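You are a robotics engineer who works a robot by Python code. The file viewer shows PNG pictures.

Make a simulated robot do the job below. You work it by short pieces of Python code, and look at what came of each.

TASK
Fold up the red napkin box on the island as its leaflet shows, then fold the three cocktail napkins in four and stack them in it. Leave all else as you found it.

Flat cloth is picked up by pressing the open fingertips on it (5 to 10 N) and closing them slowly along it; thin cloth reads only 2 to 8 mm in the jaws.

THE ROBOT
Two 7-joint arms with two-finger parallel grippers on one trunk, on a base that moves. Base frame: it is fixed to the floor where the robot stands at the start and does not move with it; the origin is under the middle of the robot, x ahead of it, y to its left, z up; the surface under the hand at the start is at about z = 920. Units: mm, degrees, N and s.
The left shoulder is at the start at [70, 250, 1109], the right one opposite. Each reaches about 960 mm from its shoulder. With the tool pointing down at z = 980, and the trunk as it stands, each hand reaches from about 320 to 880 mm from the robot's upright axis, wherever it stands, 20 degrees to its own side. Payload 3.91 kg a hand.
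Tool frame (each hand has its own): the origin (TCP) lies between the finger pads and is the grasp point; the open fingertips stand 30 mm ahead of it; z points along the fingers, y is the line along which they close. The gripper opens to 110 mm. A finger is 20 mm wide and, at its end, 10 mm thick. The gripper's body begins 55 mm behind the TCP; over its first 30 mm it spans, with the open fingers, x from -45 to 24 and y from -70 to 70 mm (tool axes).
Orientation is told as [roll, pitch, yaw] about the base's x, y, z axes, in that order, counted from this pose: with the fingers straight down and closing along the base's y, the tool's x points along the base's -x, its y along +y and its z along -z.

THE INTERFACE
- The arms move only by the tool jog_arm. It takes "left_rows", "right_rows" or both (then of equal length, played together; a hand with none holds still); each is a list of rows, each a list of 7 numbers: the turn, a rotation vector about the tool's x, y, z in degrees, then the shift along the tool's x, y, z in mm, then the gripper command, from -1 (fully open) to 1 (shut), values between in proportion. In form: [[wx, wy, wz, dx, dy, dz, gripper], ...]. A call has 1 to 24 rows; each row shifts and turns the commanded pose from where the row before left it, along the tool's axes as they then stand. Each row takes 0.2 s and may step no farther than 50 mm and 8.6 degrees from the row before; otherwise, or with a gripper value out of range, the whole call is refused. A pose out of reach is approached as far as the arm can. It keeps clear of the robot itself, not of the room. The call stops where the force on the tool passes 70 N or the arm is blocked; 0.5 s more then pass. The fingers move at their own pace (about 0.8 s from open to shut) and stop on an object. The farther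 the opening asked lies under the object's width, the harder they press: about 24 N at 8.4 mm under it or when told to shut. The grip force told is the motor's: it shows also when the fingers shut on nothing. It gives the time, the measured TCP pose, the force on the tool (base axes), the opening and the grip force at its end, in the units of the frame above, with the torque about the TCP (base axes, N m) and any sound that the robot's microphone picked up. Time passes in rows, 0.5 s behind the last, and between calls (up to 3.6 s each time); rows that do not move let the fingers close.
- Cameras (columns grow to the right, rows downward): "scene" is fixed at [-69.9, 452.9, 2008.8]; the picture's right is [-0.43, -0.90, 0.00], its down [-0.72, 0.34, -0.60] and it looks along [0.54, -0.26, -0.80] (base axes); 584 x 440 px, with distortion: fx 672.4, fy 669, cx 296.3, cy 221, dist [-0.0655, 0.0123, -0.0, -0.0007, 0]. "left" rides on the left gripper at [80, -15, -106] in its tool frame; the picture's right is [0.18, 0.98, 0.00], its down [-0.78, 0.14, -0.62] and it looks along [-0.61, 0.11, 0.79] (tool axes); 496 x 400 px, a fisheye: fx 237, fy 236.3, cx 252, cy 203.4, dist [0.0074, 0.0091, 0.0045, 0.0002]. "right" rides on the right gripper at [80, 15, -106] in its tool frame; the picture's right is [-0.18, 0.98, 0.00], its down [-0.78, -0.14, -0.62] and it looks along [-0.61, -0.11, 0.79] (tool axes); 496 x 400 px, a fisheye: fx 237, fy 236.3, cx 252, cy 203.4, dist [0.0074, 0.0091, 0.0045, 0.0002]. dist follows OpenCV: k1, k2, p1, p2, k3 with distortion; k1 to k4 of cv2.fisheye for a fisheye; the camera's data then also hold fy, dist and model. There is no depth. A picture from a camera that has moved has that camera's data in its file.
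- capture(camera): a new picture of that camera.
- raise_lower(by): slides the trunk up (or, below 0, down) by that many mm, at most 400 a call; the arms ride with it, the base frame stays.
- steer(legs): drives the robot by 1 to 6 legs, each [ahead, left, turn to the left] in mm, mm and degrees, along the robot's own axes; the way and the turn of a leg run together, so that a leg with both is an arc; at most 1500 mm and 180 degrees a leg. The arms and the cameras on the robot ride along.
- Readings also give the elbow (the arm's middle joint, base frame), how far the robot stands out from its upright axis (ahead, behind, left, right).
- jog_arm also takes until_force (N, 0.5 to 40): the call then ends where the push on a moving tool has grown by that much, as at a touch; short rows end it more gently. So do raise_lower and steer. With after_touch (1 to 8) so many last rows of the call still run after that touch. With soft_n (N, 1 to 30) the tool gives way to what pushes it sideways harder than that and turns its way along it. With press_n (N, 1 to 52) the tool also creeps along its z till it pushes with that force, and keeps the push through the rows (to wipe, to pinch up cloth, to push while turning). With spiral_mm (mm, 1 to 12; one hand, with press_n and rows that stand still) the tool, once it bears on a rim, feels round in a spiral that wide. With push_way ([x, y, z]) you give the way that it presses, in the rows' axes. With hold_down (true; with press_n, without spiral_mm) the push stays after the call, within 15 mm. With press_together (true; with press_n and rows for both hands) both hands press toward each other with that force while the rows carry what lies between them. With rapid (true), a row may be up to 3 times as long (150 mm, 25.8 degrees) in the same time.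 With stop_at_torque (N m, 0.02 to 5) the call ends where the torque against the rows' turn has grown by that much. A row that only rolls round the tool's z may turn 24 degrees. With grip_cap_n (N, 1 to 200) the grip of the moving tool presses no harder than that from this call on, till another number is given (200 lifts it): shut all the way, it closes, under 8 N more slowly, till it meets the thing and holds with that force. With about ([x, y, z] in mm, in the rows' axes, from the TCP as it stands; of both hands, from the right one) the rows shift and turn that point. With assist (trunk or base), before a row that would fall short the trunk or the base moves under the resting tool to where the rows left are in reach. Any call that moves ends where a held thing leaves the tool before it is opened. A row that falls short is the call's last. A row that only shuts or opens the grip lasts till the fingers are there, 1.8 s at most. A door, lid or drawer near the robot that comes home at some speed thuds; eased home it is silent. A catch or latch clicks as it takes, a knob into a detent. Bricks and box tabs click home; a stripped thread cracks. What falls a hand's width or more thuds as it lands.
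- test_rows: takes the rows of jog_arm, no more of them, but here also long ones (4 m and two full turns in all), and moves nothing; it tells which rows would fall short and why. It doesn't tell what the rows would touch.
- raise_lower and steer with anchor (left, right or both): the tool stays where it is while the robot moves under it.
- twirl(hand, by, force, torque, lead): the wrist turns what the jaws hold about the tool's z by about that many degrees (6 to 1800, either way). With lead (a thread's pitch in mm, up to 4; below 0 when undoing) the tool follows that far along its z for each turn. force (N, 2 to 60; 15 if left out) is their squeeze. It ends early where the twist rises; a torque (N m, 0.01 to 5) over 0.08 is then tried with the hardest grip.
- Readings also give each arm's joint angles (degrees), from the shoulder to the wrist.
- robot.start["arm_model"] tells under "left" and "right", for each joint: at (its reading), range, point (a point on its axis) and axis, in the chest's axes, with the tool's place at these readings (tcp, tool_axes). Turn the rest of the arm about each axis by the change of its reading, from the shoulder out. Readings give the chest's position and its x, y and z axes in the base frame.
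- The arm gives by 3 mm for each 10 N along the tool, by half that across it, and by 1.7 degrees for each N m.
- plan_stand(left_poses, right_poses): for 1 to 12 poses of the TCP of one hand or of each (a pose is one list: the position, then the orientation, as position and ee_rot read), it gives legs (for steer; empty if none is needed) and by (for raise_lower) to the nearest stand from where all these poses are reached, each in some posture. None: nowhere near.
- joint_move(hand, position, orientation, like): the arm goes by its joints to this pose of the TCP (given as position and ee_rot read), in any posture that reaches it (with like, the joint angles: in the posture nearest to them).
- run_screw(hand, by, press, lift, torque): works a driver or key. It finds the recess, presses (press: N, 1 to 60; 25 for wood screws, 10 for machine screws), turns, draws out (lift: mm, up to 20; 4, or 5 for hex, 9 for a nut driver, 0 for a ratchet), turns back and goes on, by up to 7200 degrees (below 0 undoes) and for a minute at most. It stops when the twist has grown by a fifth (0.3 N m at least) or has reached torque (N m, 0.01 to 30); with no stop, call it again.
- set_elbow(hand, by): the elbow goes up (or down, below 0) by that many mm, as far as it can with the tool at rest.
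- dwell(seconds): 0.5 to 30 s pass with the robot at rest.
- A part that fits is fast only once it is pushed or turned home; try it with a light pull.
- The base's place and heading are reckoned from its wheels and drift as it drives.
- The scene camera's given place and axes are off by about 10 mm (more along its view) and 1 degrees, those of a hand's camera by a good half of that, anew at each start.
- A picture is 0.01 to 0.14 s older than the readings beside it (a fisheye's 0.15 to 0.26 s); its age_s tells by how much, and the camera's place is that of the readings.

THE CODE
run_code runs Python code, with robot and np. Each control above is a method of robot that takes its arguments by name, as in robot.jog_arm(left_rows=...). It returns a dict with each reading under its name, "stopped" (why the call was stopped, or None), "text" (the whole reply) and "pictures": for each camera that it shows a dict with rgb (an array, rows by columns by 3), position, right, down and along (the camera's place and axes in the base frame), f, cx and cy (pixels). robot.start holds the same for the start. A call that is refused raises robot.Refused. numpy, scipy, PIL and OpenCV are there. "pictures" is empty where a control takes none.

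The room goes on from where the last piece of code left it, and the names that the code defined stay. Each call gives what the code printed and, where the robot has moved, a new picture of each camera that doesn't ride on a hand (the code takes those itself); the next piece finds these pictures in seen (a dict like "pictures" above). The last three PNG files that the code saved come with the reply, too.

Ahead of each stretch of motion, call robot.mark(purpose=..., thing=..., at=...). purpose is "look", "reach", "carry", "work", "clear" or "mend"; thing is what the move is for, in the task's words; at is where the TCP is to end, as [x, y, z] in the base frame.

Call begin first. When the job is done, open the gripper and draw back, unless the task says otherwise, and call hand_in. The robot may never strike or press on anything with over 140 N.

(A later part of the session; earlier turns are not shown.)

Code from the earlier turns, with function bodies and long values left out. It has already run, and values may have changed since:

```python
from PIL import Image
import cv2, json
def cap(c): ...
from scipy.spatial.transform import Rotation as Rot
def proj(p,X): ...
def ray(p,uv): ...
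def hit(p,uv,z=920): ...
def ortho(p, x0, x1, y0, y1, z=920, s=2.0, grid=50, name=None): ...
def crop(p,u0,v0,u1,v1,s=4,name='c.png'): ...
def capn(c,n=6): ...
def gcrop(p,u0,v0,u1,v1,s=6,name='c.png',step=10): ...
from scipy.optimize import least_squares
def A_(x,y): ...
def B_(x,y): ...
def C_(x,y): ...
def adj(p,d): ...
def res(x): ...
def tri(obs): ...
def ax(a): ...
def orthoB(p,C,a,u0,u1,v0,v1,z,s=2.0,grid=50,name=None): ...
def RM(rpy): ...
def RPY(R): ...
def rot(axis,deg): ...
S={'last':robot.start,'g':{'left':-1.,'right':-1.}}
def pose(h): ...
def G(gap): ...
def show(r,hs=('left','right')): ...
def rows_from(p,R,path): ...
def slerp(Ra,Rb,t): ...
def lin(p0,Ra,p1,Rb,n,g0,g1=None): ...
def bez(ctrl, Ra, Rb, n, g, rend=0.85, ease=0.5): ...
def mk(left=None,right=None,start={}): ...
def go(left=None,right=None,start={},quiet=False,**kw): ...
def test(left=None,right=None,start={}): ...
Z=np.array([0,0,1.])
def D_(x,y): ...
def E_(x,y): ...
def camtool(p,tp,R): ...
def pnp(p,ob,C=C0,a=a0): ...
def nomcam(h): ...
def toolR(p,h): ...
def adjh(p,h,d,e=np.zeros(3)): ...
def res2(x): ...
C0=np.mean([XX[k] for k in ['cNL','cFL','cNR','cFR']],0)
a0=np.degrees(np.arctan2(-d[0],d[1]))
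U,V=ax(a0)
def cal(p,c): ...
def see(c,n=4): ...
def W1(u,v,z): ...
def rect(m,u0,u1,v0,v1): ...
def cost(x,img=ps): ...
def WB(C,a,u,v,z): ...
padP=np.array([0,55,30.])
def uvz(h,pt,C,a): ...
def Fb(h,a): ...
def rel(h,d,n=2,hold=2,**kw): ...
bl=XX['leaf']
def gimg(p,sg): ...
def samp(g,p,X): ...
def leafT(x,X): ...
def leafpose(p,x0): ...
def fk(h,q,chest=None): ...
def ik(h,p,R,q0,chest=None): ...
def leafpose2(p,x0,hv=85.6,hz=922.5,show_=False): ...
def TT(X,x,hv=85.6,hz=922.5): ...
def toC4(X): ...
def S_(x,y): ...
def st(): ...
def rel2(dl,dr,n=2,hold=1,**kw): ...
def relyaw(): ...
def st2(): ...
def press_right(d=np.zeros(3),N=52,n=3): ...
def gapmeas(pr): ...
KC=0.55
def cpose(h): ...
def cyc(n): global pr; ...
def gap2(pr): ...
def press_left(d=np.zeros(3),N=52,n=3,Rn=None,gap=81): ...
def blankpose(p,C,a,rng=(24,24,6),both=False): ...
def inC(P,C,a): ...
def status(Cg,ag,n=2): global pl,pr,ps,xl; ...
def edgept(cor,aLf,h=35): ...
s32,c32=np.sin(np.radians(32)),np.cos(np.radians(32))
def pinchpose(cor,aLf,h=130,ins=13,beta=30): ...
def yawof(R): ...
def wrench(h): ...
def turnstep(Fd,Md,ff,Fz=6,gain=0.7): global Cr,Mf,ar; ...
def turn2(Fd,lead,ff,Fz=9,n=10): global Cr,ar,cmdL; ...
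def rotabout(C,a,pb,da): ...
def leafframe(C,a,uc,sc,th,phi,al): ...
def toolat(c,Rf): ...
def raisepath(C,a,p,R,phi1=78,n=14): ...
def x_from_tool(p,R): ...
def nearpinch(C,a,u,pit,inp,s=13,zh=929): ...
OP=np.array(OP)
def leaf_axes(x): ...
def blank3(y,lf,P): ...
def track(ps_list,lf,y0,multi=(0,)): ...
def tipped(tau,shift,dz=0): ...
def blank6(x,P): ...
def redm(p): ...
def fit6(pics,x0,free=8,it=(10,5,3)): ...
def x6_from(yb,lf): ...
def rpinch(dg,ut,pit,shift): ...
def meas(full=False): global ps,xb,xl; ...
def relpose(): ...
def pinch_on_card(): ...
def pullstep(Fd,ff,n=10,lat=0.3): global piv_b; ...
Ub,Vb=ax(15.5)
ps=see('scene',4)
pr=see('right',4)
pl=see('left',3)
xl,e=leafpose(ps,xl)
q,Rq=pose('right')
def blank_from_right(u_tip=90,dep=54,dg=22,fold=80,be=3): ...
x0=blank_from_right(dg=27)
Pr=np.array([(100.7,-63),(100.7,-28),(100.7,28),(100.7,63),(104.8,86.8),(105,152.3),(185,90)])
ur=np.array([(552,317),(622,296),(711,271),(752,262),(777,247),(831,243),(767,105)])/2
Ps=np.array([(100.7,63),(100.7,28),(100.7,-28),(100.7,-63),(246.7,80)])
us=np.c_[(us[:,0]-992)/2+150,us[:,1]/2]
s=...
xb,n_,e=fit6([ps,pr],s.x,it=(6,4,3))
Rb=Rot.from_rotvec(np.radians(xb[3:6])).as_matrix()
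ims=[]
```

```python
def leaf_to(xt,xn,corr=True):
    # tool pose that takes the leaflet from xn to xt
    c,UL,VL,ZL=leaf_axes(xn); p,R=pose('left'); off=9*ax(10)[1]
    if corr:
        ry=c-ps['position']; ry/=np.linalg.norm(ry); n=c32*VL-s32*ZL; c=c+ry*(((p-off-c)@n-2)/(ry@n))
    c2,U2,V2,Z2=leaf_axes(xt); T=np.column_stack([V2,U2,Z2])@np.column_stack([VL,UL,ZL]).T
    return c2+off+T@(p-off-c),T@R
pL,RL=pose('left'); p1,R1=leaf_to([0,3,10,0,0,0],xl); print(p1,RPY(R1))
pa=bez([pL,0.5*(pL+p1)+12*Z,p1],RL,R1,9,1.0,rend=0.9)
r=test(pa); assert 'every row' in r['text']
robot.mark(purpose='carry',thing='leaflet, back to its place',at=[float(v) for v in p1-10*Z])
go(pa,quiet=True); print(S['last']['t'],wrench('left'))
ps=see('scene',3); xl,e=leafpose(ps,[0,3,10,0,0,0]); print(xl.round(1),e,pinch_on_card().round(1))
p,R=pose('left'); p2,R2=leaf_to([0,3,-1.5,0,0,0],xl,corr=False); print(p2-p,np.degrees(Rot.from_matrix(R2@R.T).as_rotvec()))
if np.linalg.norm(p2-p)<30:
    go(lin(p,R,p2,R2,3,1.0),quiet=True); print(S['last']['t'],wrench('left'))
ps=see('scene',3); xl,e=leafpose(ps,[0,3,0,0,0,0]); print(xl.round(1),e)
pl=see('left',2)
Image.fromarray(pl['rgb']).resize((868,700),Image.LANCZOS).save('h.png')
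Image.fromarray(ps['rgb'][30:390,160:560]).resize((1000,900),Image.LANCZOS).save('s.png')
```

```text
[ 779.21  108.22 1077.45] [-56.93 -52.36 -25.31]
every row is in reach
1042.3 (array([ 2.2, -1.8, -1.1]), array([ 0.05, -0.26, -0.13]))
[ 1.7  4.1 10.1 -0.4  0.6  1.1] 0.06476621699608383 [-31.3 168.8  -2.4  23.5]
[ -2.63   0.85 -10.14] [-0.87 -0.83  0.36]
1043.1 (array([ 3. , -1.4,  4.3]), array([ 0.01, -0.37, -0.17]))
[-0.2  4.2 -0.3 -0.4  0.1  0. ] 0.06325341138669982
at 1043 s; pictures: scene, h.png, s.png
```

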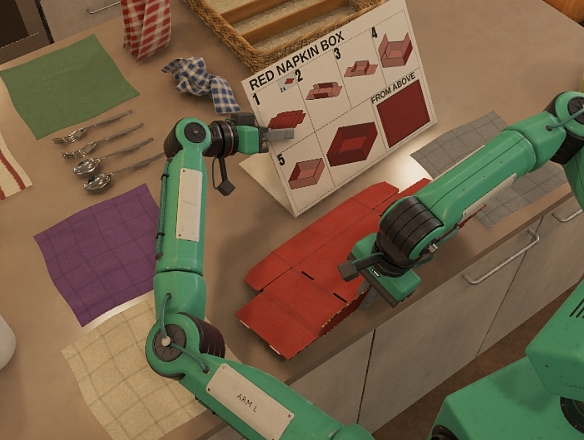

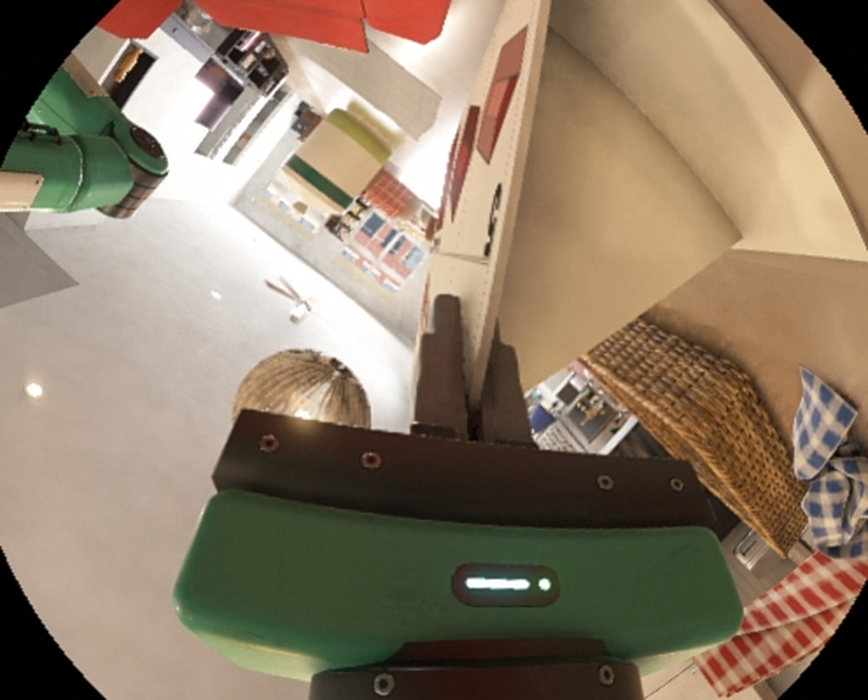

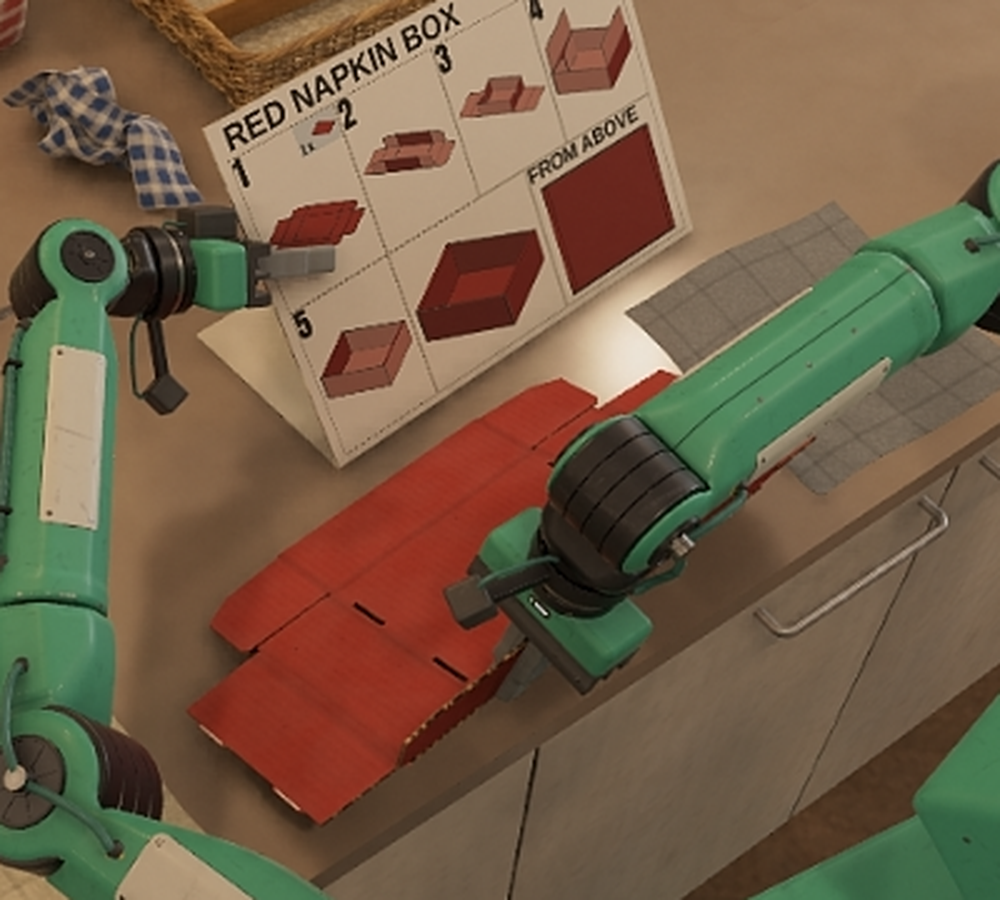

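```python
ps=see('scene',3); xb,n_,e=fit6([ps,pr],xb,it=(6,4,3)); print(xb.round(1),n_,e)
q,Rq=pose('right'); Rb=Rot.from_rotvec(np.radians(xb[3:6])).as_matrix(); Vb,Ub,Nb=Rb.T
N_=Rq[:,1]; Uw=Ub-N_*(Ub@N_); Uw/=np.linalg.norm(Uw); W=np.cross(Uw,N_); Fw=np.column_stack([W,Uw,N_])
hg=blank6(xb,np.array([[90,-85.6]]))[0]; pw=Fw.T@(q-hg); Rw=Fw.T@Rq; print('tool in wall frame',pw.round(1)); pw[2]=-1.5
aB=10.5; CB=WB(C0,a0,-55,-57,923); UB,VB=ax(aB)
def rwall(fold,dz=0):
    f=np.radians(fold); W=np.cos(f)*VB-np.sin(f)*Z; F_=np.column_stack([W,UB,np.cross(W,UB)])
    return WB(CB,aB,90,-85.6,923+dz)+F_@pw,F_@Rw
q1,R1=rwall(86,1.5); print(q1,RPY(R1))
pathR=bez([q,0.5*(q+q1)+8*Z,q1],Rq,R1,9,1.0,rend=1)+[rwall(f,1.0)+(1.0,) for f in (92,98,103,106,106)]
p,R=pose('left'); RF=rot(UB,3.5)@RM([0,0,aB-90]); pF=WB(CB,aB,75,152.3+22,935)-RF@padP
pathL=[(p,R,G(50))]+lin(p,R,p-70*R[:,2],R,3,G(50),G(70))+bez([p-70*R[:,2],p-130*R[:,2],pF+70*Z+20*UB,pF],R,RF,10,lambda t:G(70+40*min(1,2*t)),ease=0.3)
print([round(float(min((a+b@np.array(t)-C0)@U for t in ((-10,55,30),(-10,-55,30),(-45,70,-55),(-45,-70,-55))))) for a,b,g in pathL])
r=test(pathL,pathR); assert 'every row' in r['text']
robot.mark(purpose='work',thing='red napkin box, near long wall',at=[float(v) for v in pathR[-1][0]])
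go(pathL,pathR,quiet=True); print(S['last']['t'],S['last']['stopped'],wrench('left'),wrench('right'),S['last']['right_finger_gap'])
ps=see('scene',3); pl=see('left',3); pr=see('right',3)
xl,e=leafpose(ps,[0,3,0,0,0,0]); print(xl.round(1),e)
for p_ in (ps,pl,pr): c=blankpose(p_,CB,aB,rng=(16,16,4),both=True); print(inC(c[0],CB,aB).round(1),round(c[1],1),round(c[2],1))
Image.fromarray(np.hstack([pl['rgb'],pr['rgb']])).resize((1488,600),Image.LANCZOS).save('h.png')
orthoB(pl,CB,aB,-40,260,-40,220,921,s=3,grid=20,name='o2.png');
```

```text
[509.4  52.5 957.8  -2.4  16.6  15.4   1.6  70. ] [23, 17] 0.1435697244491006
tool in wall frame [-50.9  -4.9   1.4]
[399.25 153.93 975.13] [  4.1   12.69 -78.6 ]
[-138, -117, -95, -74, -56, -40, -28, -18, -10, -9, -19, -31, -38, -43]
every row is in reach
1047.6 None (array([ 0.4, -0.5, -0.3]), array([ 0.07,  0.04, -0.01])) (array([ 0.4, -0.5,  1. ]), array([-0.06, -0.21, -0.05])) 2.4
[ 0.2  4.1 -0.1 -0.5  0.2  0. ] 0.11546159162863251
[-1.4 15.8] 14.4 7.2
[ 1.2 14. ] 12.0 14.7
[-2.1  6. ] 11.7 16.6
at 1048 s; pictures: scene, h.png, o2.png
```

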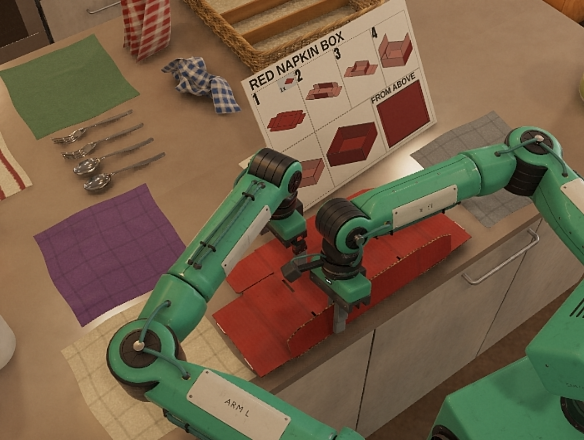

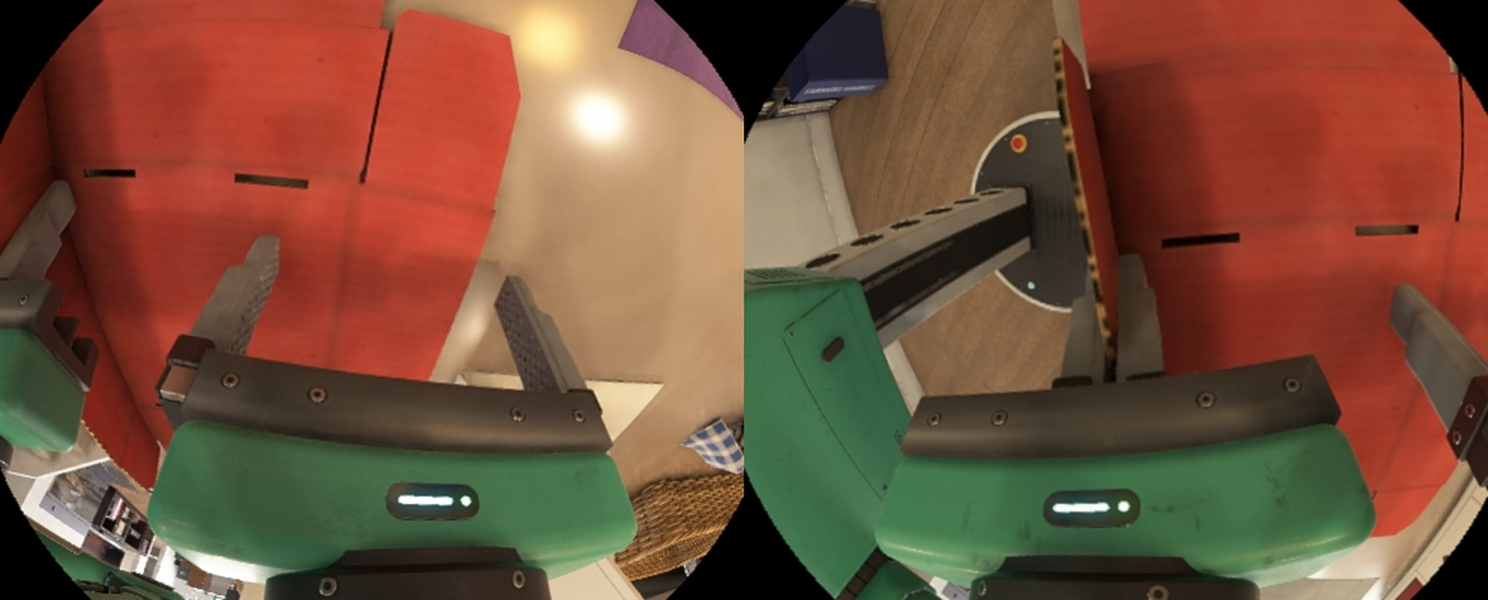

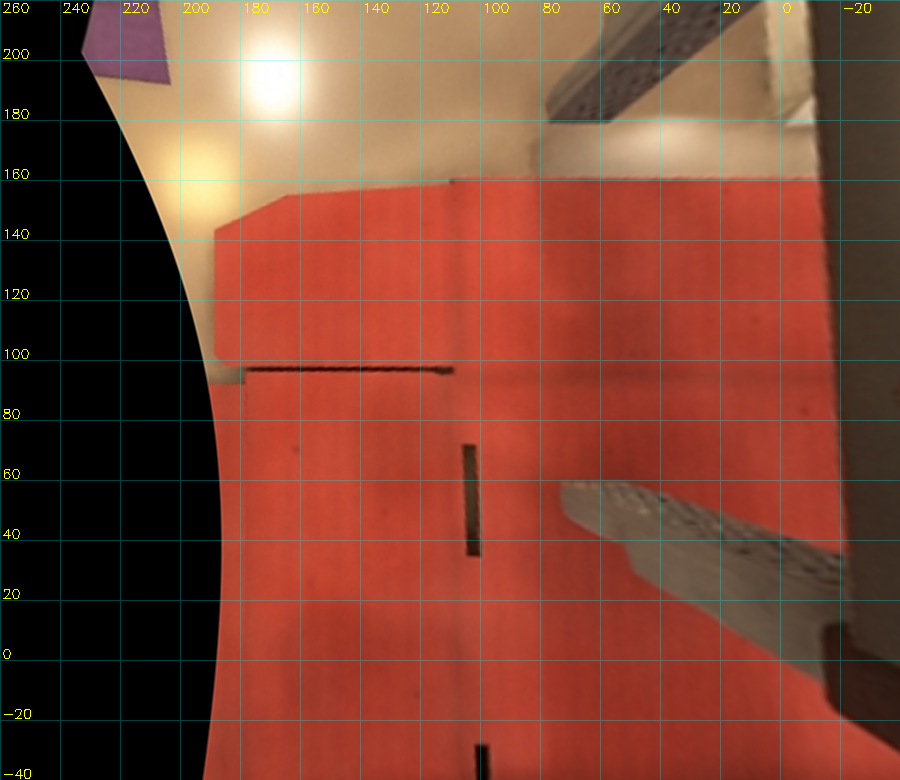

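```python
Pr=np.array([(100.7,-63),(100.7,-28),(100.7,28),(100.7,63),(104.8,86.8)]); ur=(np.array([(1163,243),(1239,238),(1355,231),(1417,229),(1458,220)])-[744,0]+.5)/1.5-.5
Pl=np.array([(100.7,-63),(100.7,-28),(100.7,28),(100.7,63),(104.8,86.8),(105,152.3),(158,147),(185,134),(176,85)]); ul=(np.array([(84,173),(135,174),(235,178),(308,184),(362,181),(494,211),(520,97),(511,38),(390,30)])+.5)/1.5-.5
x0=np.r_[CB,0,3,aB,0,100]
s=least_squares(lambda y:np.r_[(proj(pl,blank6(y,Pl))-ul).ravel(),0.3*(y[6:]-[1,100])],x0,loss='soft_l1'); print('left',s.x.round(1),np.abs(s.fun).max(),blank6(s.x,np.array([[90,-85.6],[90,152.],[-100,-85.6]])).round())
s=least_squares(lambda y:np.r_[(proj(pr,blank6(y,Pr))-ur).ravel(),0.3*(y[6:]-[1,100]),0.5*(y[3]-0)],x0,loss='soft_l1'); print('right',s.x.round(1),np.abs(s.fun).max(),blank6(s.x,np.array([[90,-85.6],[90,152.],[-100,-85.6]])).round())
q,Rq=pose('right'); print(q+30*Rq[:,2],S['last']['right_ee_rot'])
Image.fromarray(ps['rgb'][170:400,190:490]).resize((1200,920),Image.LANCZOS).save('s.png')
```

```text
left [512.8  92.3 925.9   1.8   7.2  10.2   2.6 100. ] 5.113133336193755 [[414. 166. 940.]
 [646. 208. 914.]
 [447. -21. 932.]]
right [507.4  87.3 929.1   0.1   4.1  11.2   1.1 100. ] 0.8611605138589766 [[406. 159. 936.]
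 [639. 205. 920.]
 [443. -27. 934.]]
[407.16 161.99 944.7 ] [-16.0, 12.1, -83.0]
at 1048 s; pictures: s.png
```

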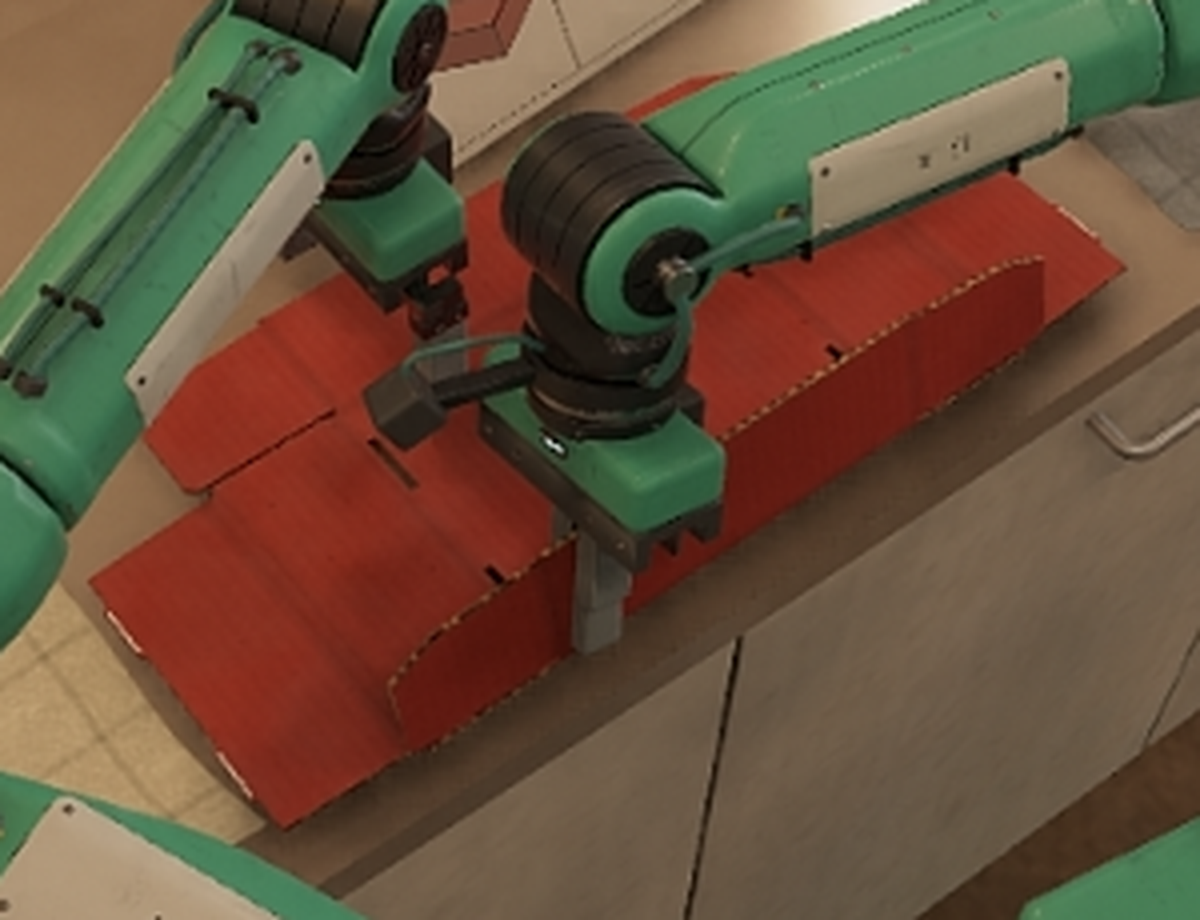

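```python
CB=np.array([507.6,87.3,923.]); aB=11.0; UB,VB=ax(aB)
q,Rq=pose('right'); q1=q-13*Z; RH=RM([0,0,aB-90]); qH=WB(CB,aB,78,-66,955.5)
pathR=lin(q,Rq,q1,Rq,2,1.0)+[(q1,Rq,G(30))]+lin(q1,Rq,qH,RH,5,G(45),G(70))
p,R=pose('left'); p1=WB(CB,aB,72,170,922.5)-R@padP
pathL=[(p,R,-1.0)]*3+lin(p,R,p1,R,5,-1.0)
r=test(pathL,pathR); assert 'every row' in r['text']
robot.mark(purpose='reach',thing='red napkin box, floor and far long wall',at=[float(v) for v in p1])
go(pathL,pathR,quiet=True); print(S['last']['t'],S['last']['stopped'],wrench('left'),wrench('right'))
def hold(h,N,gap,d=np.zeros(3),n=2):
    q,Rq=pose(h); go(**{h:lin(q,Rq,q+d,Rq,n,G(gap))},press_n=N,hold_down=True,push_way=[float(v) for v in Rq.T@(-Z)],quiet=True)
hold('right',26,70,-2*Z); print(pose('right')[0],wrench('right'))
p,R=pose('left'); go(left=lin(p,R,p-9*Z,R,4,-1.0),until_force=2.5,quiet=True); print(S['last']['stopped'],uvz('left',padP,CB,aB),wrench('left'))
ps=see('scene',3); pl=see('left',3); pr=see('right',3)
for p_ in (ps,pl,pr): c=blankpose(p_,CB,aB,rng=(16,16,4),both=True); print(inC(c[0],CB,aB).round(1),round(c[1],1),round(c[2],1))
Image.fromarray(np.hstack([pl['rgb'],pr['rgb']])).resize((1488,600),Image.LANCZOS).save('h.png')
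orthoB(pl,CB,aB,-40,260,-40,220,921,s=3,grid=20,name='o2.png');
```

```text
every row is in reach
1050.2 None (array([ 0.6, -0.3, -0.4]), array([ 0.05,  0.08, -0.01])) (array([-0.3,  0.2,  0.1]), array([-0.03, -0.01, -0.02]))
[427.6 151.3 951.1] (array([-0.5, -1.2, 21.5]), array([ 0.08, -0.74, -0.11]))
stopped in row 3 (left hand): the force on the tool changed by as much as was asked; the commanded pose now lies on the row's line, as far along as the tool got [ 72.22 168.52 919.97] (array([-0.4, -1. ,  1.3]), array([ 0.04,  0.  , -0.04]))
[-0.9 17.3] 13.2 2.2
[-2.6 33.8] 8.1 18.2
[-7.1 26.9] 7.9 11.6
at 1052 s; pictures: scene, h.png, o2.png
```

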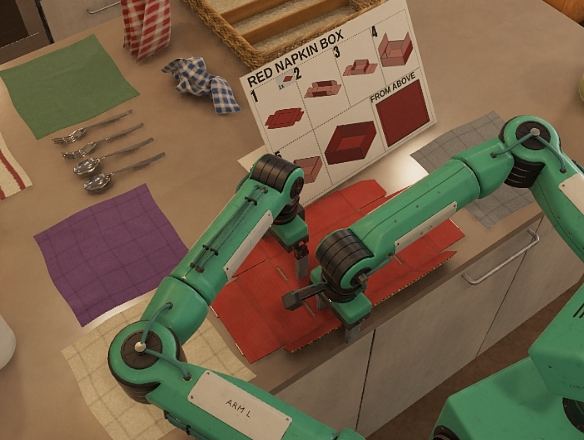

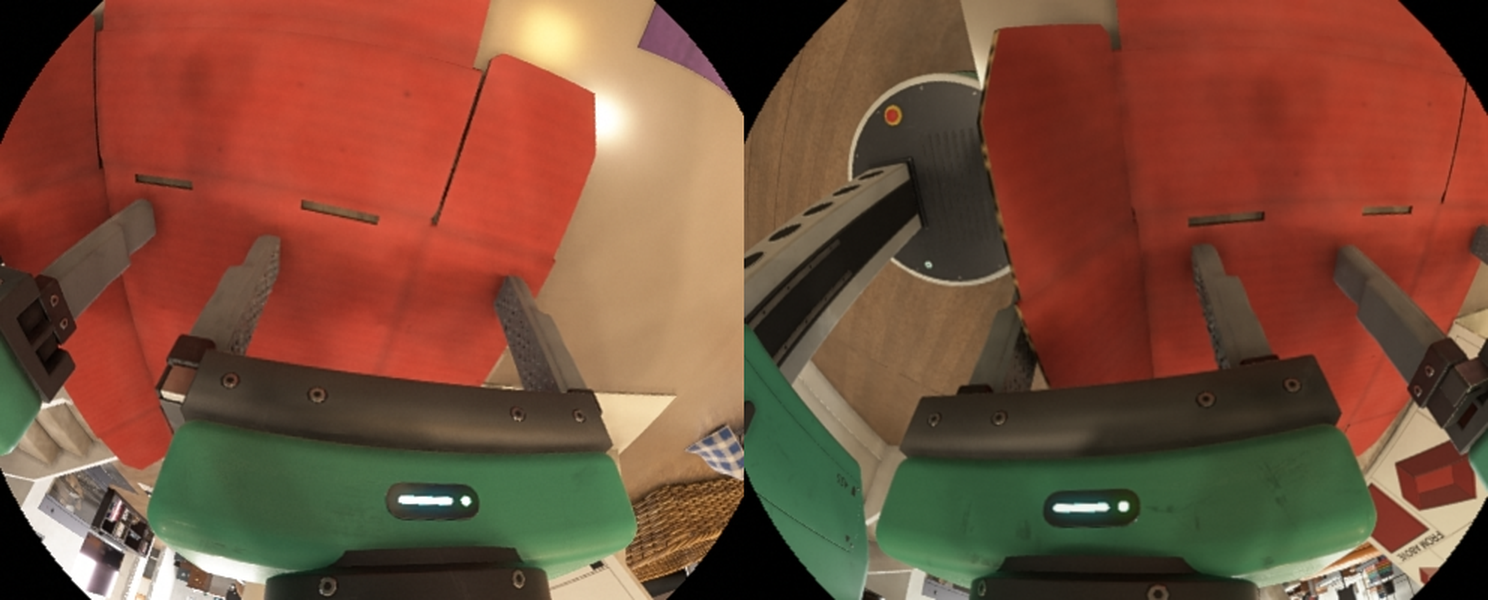

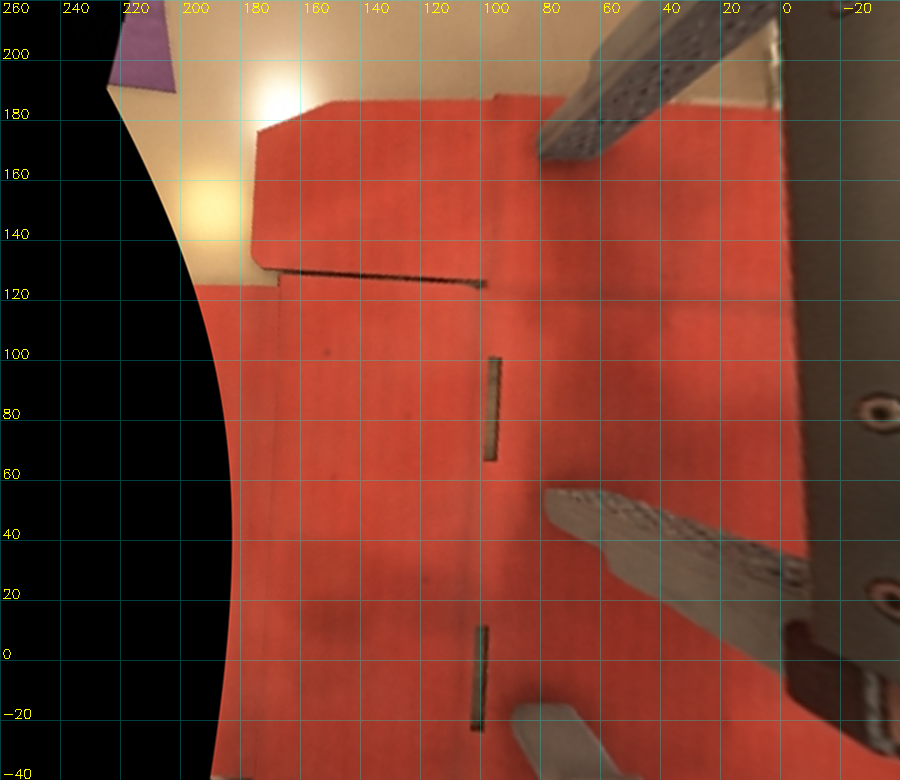

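```python
xl,e=leafpose(ps,[0,3,0,0,0,0]); print(xl.round(1),e)
Cr,ar,_=blankpose(pr,WB(CB,aB,-7,27,923),7.9,rng=(6,6,2),both=True); Cl,al,_=blankpose(pl,WB(CB,aB,-3,34,923),8.1,rng=(6,6,2),both=True); Cs,as_,sc_=blankpose(ps,WB(CB,aB,-7,27,923),7.9,rng=(10,10,3),both=True)
print(inC(Cr,C0,a0),ar,inC(Cl,C0,a0),al,inC(Cs,C0,a0),as_,sc_)
print('leaflet corner in box',inC(bl+xl[0]*U+xl[1]*V,Cr,ar))
x0=np.r_[Cr[:2],922.5,0,0,ar,0,47]
Pr=np.array([(185,-90),(185,-134),(158,-147)]); ur=(np.array([(1104,26),(997,31),(981,122)])-[744,0]+.5)/1.5-.5
for f in (35,40,45,50,55):
    x0[7]=f; print(f,(proj(pr,blank6(x0,Pr))-ur).round(1).tolist())
x0[7]=47
im=cv2.resize(ps['rgb'],None,fx=4,fy=4,interpolation=cv2.INTER_CUBIC)
for qq in proj(ps,blank6(x0,OP)): cv2.circle(im,(int(qq[0]*4+1.5),int(qq[1]*4+1.5)),1,(0,255,255),-1)
Image.fromarray(im[560:1560,760:1960]).save('s.png')
```

```text
[ 0.4 13.4 -0.3 -1.7  0.2 -0. ] 0.12506304931313283
[-64.85 -27.27] 7.900022412799046 [-60.95 -19.8 ] 8.10003621006677 [-63.6  -24.05] 8.114319962996985 5.758259441289766
leaflet corner in box [ 12.04 150.92]
35 [[-2.4, 0.3], [-12.7, 7.4], [-16.1, 9.0]]
40 [[-2.0, 0.2], [-9.9, 5.3], [-13.3, 9.0]]
45 [[-1.5, 0.0], [-6.1, 3.0], [-9.3, 8.6]]
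50 [[-1.0, -0.1], [-1.2, 0.4], [-3.8, 7.9]]
55 [[-0.4, -0.2], [4.7, -2.3], [3.2, 6.8]]
at 1052 s; pictures: s.png
```

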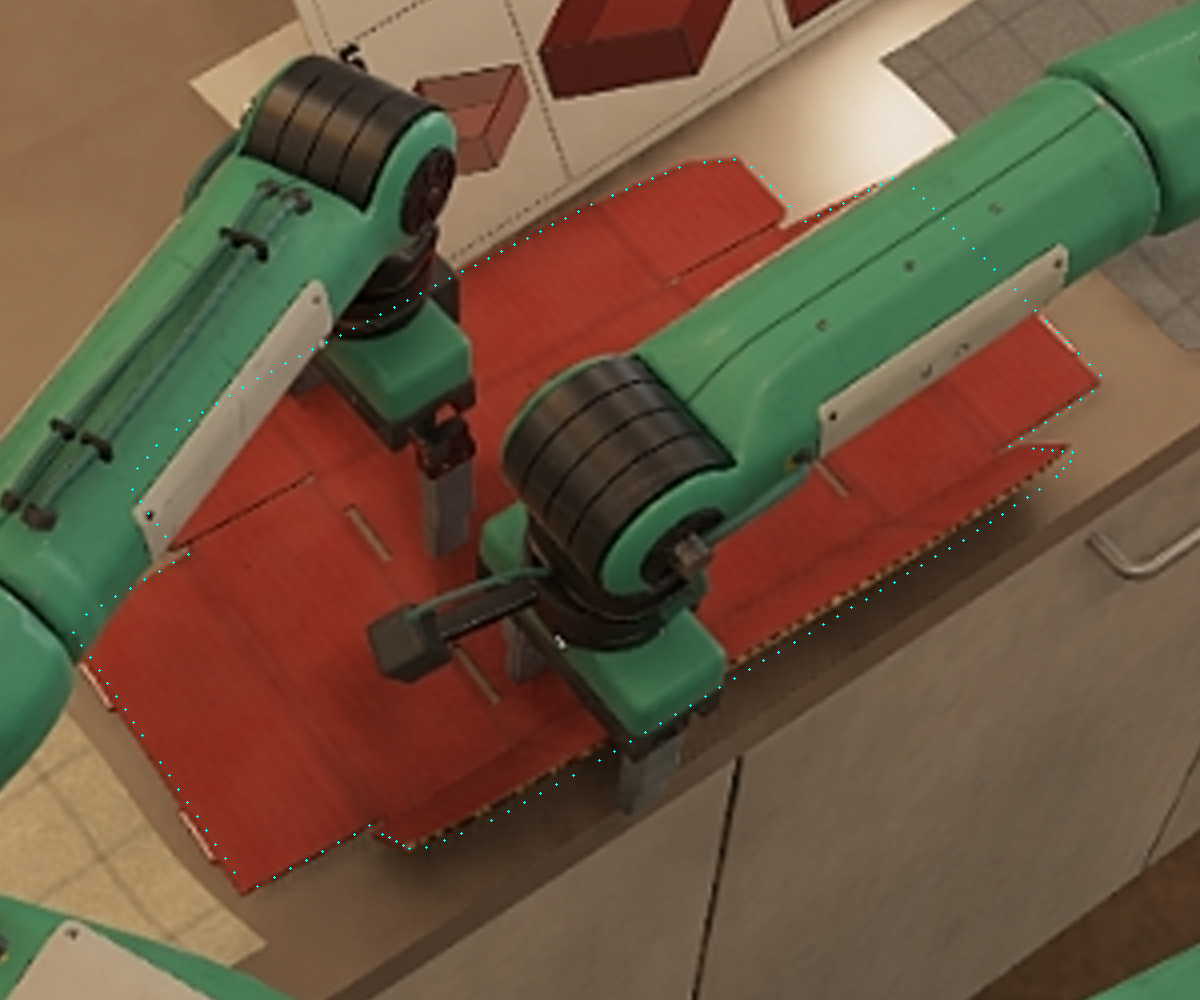

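```python
Ul,Vl=ax(al); zt=917.3
def RL_(lean): return rot(Ul,lean)@RM([0,0,al-90])
def padat(u,v,h,lean,gap): R=RL_(lean); return (WB(Cl,al,u,v,zt+h)-R@np.array([0,gap/2,30]),R,G(gap))
p,R=pose('left')
pa=[(p+4*Z,R,-1.0),padat(64,150,8,3.5,110),padat(62,160,5,3.5,110),padat(62,160,0.4,3.5,110),padat(62,155,0.4,3.5,110),padat(62,150,0.4,3.5,110),padat(62,149.5,0.4,3.5,110)]
for f in (4,10,18,27,37,47): pa.append(padat(62,85.6+66.7*np.cos(np.radians(f))-3,0.4+62*np.sin(np.radians(f)),3.5+f*0.15,110-f*0.6))
r=test(pa); assert 'every row' in r['text']
robot.mark(purpose='work',thing='red napkin box, far long wall',at=[float(v) for v in pa[-1][0]])
go(pa,quiet=True); print(S['last']['t'],S['last']['stopped'],wrench('left'),wrench('right'))
pl=see('left',2); pr=see('right',2)
Image.fromarray(np.hstack([pl['rgb'],pr['rgb']])).resize((1488,600),Image.LANCZOS).save('h.png')
```

```text
every row is in reach
1055.8 None (array([ 0.9, -0.7, -0.3]), array([ 0.1 ,  0.11, -0.04])) (array([-3.2, -1. , 25.3]), array([ 0.12, -0.73, -0.07]))
at 1056 s; pictures: scene, h.png
```

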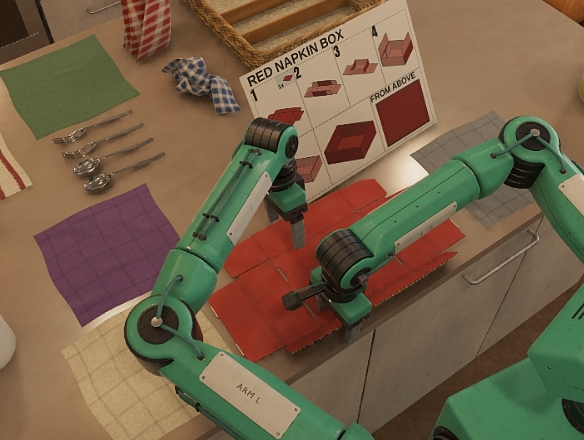

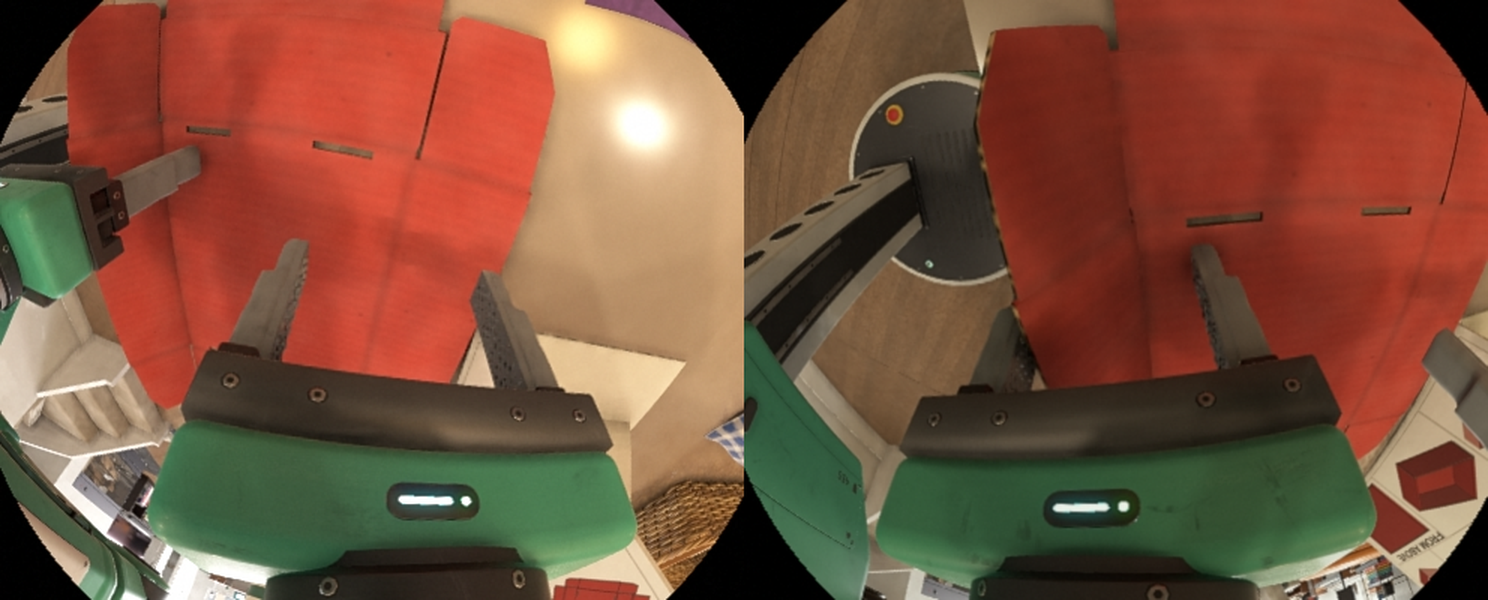

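```python
robot.mark(purpose='mend',thing='red napkin box, far long wall',at=[float(v) for v in padat(62,125,45,8,90)[0]])
pa=[padat(62,148,30,6,100),padat(62,157,14,3.5,110),padat(62,157,3,3.5,110),padat(62,156,0.4,3.5,110),padat(62,151,0.4,3.5,110)]
go(pa,quiet=True); print(uvz('left',padP,Cl,al),wrench('left'))
p,R=pose('left')
go([(p,R,-1.0)]*3+[(p+h*Z-dv*Vl,R,-1.0) for h,dv in ((2,0),(5,0.2),(9,0.6),(14,1.5),(20,3),(26,5))],press_n=10,push_way=[float(v) for v in R.T@(-Vl)],quiet=True)
print(S['last']['t'],S['last']['stopped'],uvz('left',padP,Cl,al),wrench('left'),wrench('right'))
pl=see('left',2); pr=see('right',2)
Image.fromarray(np.hstack([pl['rgb'],pr['rgb']])).resize((1488,600),Image.LANCZOS).save('h.png')
```

```text
[ 61.49 151.24 917.1 ] (array([2.2, 0.3, 0.6]), array([0.07, 0.  , 0.02]))
1059.4 None [ 61.96 145.15 942.  ] (array([ 6.1, -0.1, -2.3]), array([ 0.05,  0.03, -0.01])) (array([-3.8, -1.5, 26. ]), array([ 0.11, -0.78, -0.05]))
at 1059 s; pictures: scene, h.png
```

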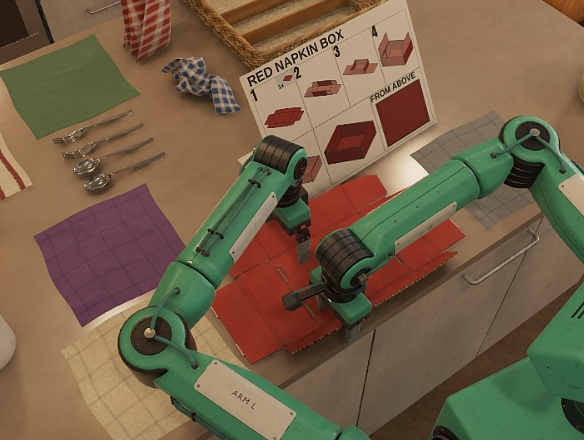

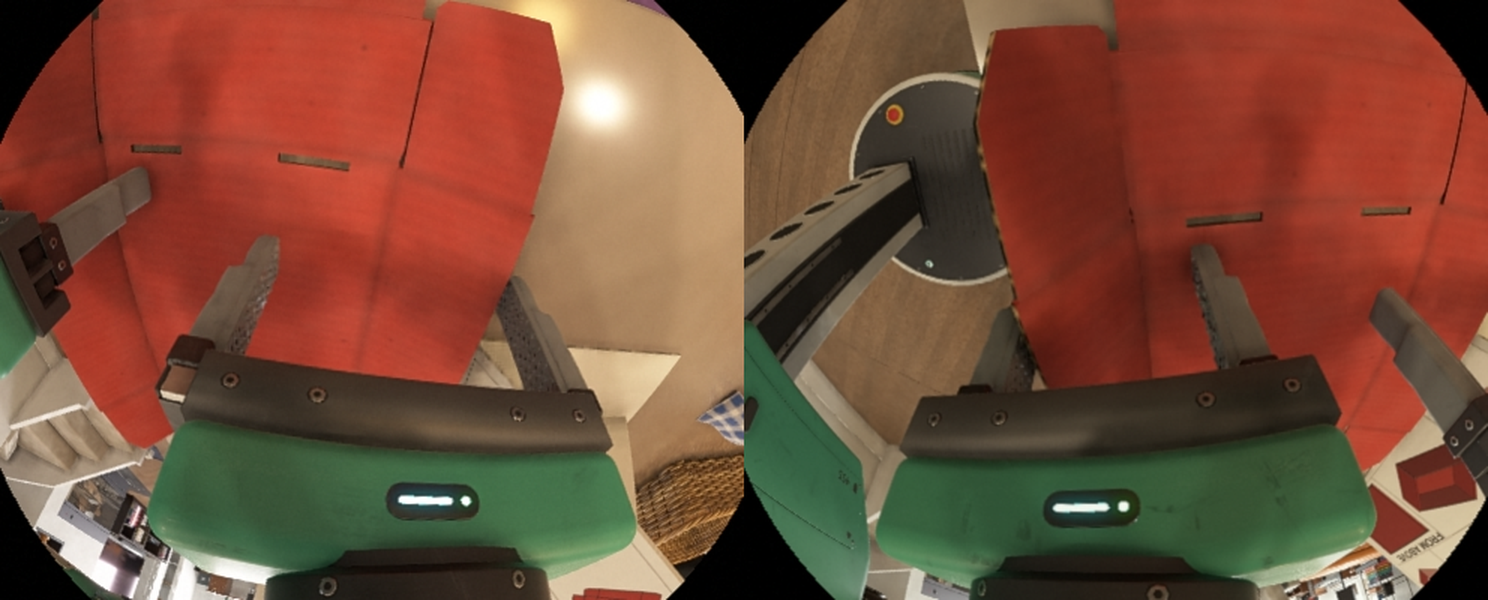

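```python
def wallpad(f,r=52):
    a=np.radians(f); return 85.6+r*np.cos(a)+3*np.sin(a), 3+r*np.sin(a)-3*np.cos(a)
pa=[padat(62,138,32,5,104),padat(62,128,39,7,94),padat(62,116,45,9,80),padat(62,103,49,11,66)]
for f,ln,gp in ((90,13,54),(102,16,46),(113,19,40),(123,22,34)): pa.append(padat(62,*wallpad(f),ln,gp))
pb=[padat(62,*wallpad(f),ln,32) for f,ln in ((131,24),(138,26),(144,27),(147,28))]
r=test(pa+pb,start={'left':cpose('left')}); assert 'every row' in r['text']
robot.mark(purpose='work',thing='red napkin box, far long wall',at=[float(v) for v in pb[-1][0]])
go(pa,start={'left':cpose('left')},quiet=True); print(S['last']['t'],S['last']['stopped'],wrench('left'),wrench('right'))
if np.linalg.norm(wrench('left')[0])<7:
    go(pb,quiet=True); print(S['last']['t'],S['last']['stopped'],wrench('left'),wrench('right'),uvz('left',np.array([0,16,30]),Cl,al))
pl=see('left',2); pr=see('right',2); ps=see('scene',2)
Image.fromarray(np.hstack([pl['rgb'],pr['rgb']])).resize((1488,600),Image.LANCZOS).save('h.png')
Image.fromarray(ps['rgb'][150:390,190:490]).resize((1000,800),Image.LANCZOS).save('s.png')
```

```text
every row is in reach
1061.4 None (array([ 4. , -0.4,  2.8]), array([ 0.18,  0.03, -0.12])) (array([-4. , -1.6, 25.3]), array([ 0.1 , -0.72, -0.06]))
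1062.7 None (array([5.9, 0.2, 7.7]), array([ 0.18, -0.01, -0.13])) (array([-3.8, -1.7, 26. ]), array([ 0.1 , -0.77, -0.08])) [ 61.59  44.86 953.6 ]
at 1063 s; pictures: scene, h.png, s.png
```

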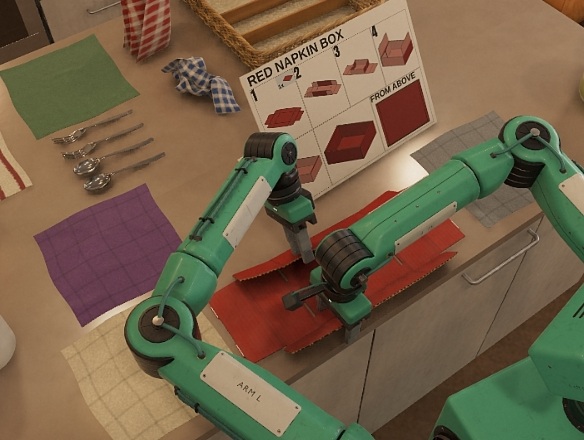

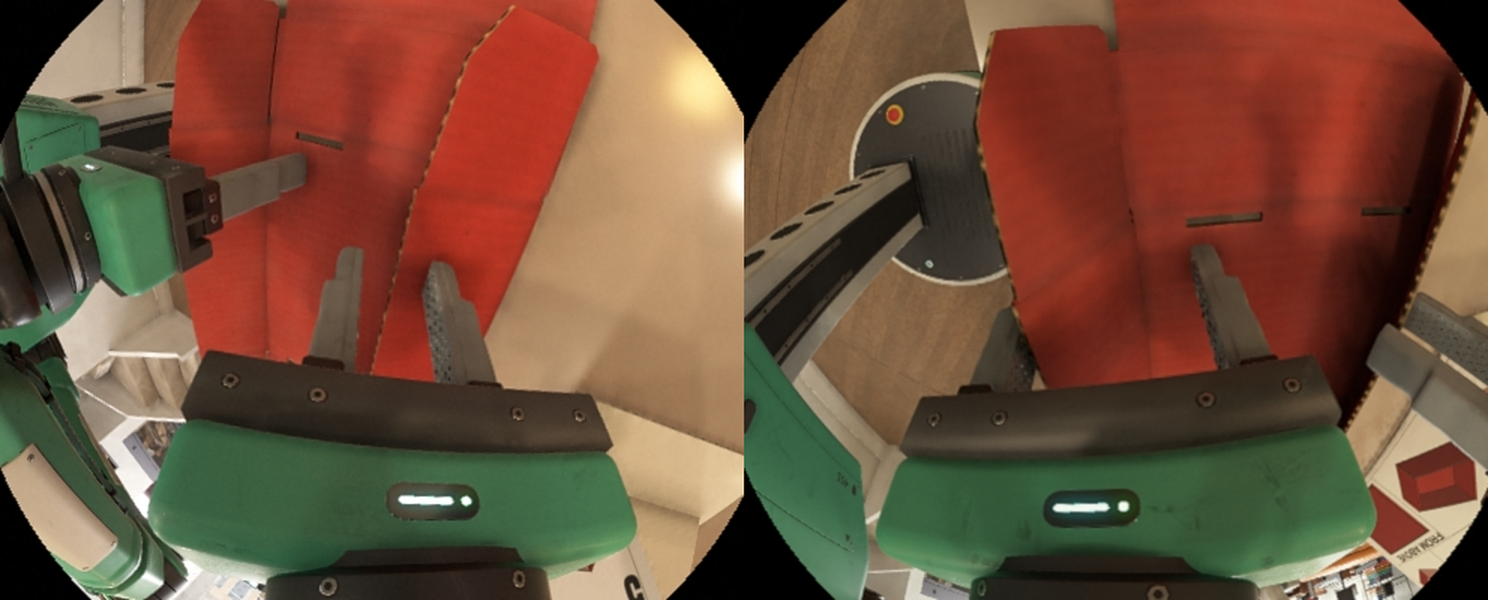

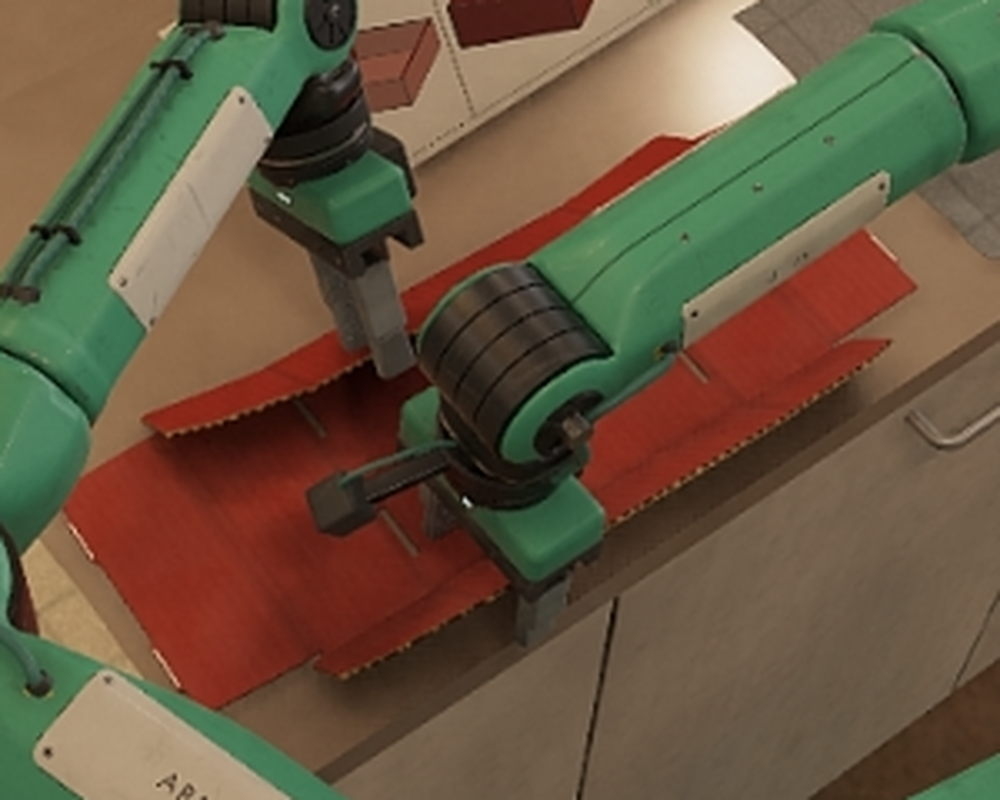

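```python
pa=[padat(62,*wallpad(f),ln,gp) for f,ln,gp in ((135,25,36),(120,20,46),(105,15,60),(90,10,74))]+[padat(62,105,53,6,90),padat(62,122,52,3,104),padat(62,132,50,0,110)]
robot.mark(purpose='clear',thing='red napkin box, far long wall',at=[float(v) for v in pa[-1][0]])
go(pa,start={'left':cpose('left')},quiet=True); print(S['last']['t'],S['last']['stopped'],wrench('left'),wrench('right'))
pl=see('left',2); pr=see('right',2); ps=see('scene',2)
x0=np.r_[Cl[:2],920,0,0,al,0,51]; im=cv2.resize(pl['rgb'],None,fx=2,fy=2,interpolation=cv2.INTER_CUBIC)
for f,c in ((60,(255,255,0)),(70,(0,255,0)),(80,(0,255,255)),(90,(0,0,255))):
    x0[6]=f
    for qq in proj(pl,blank6(x0,np.array([(u,152.3) for u in range(-100,106,10)]))): cv2.circle(im,(int(qq[0]*2+.5),int(qq[1]*2+.5)),1,c,-1)
Image.fromarray(im).save('h.png')
Image.fromarray(ps['rgb'][150:390,190:490]).resize((1000,800),Image.LANCZOS).save('s.png')
```

```text
1064.7 None (array([ 0.6, -0.2, -0.3]), array([0.01, 0.06, 0.  ])) (array([-4. , -1.2, 25.4]), array([ 0.12, -0.75, -0.04]))
at 1065 s; pictures: scene, h.png, s.png
```

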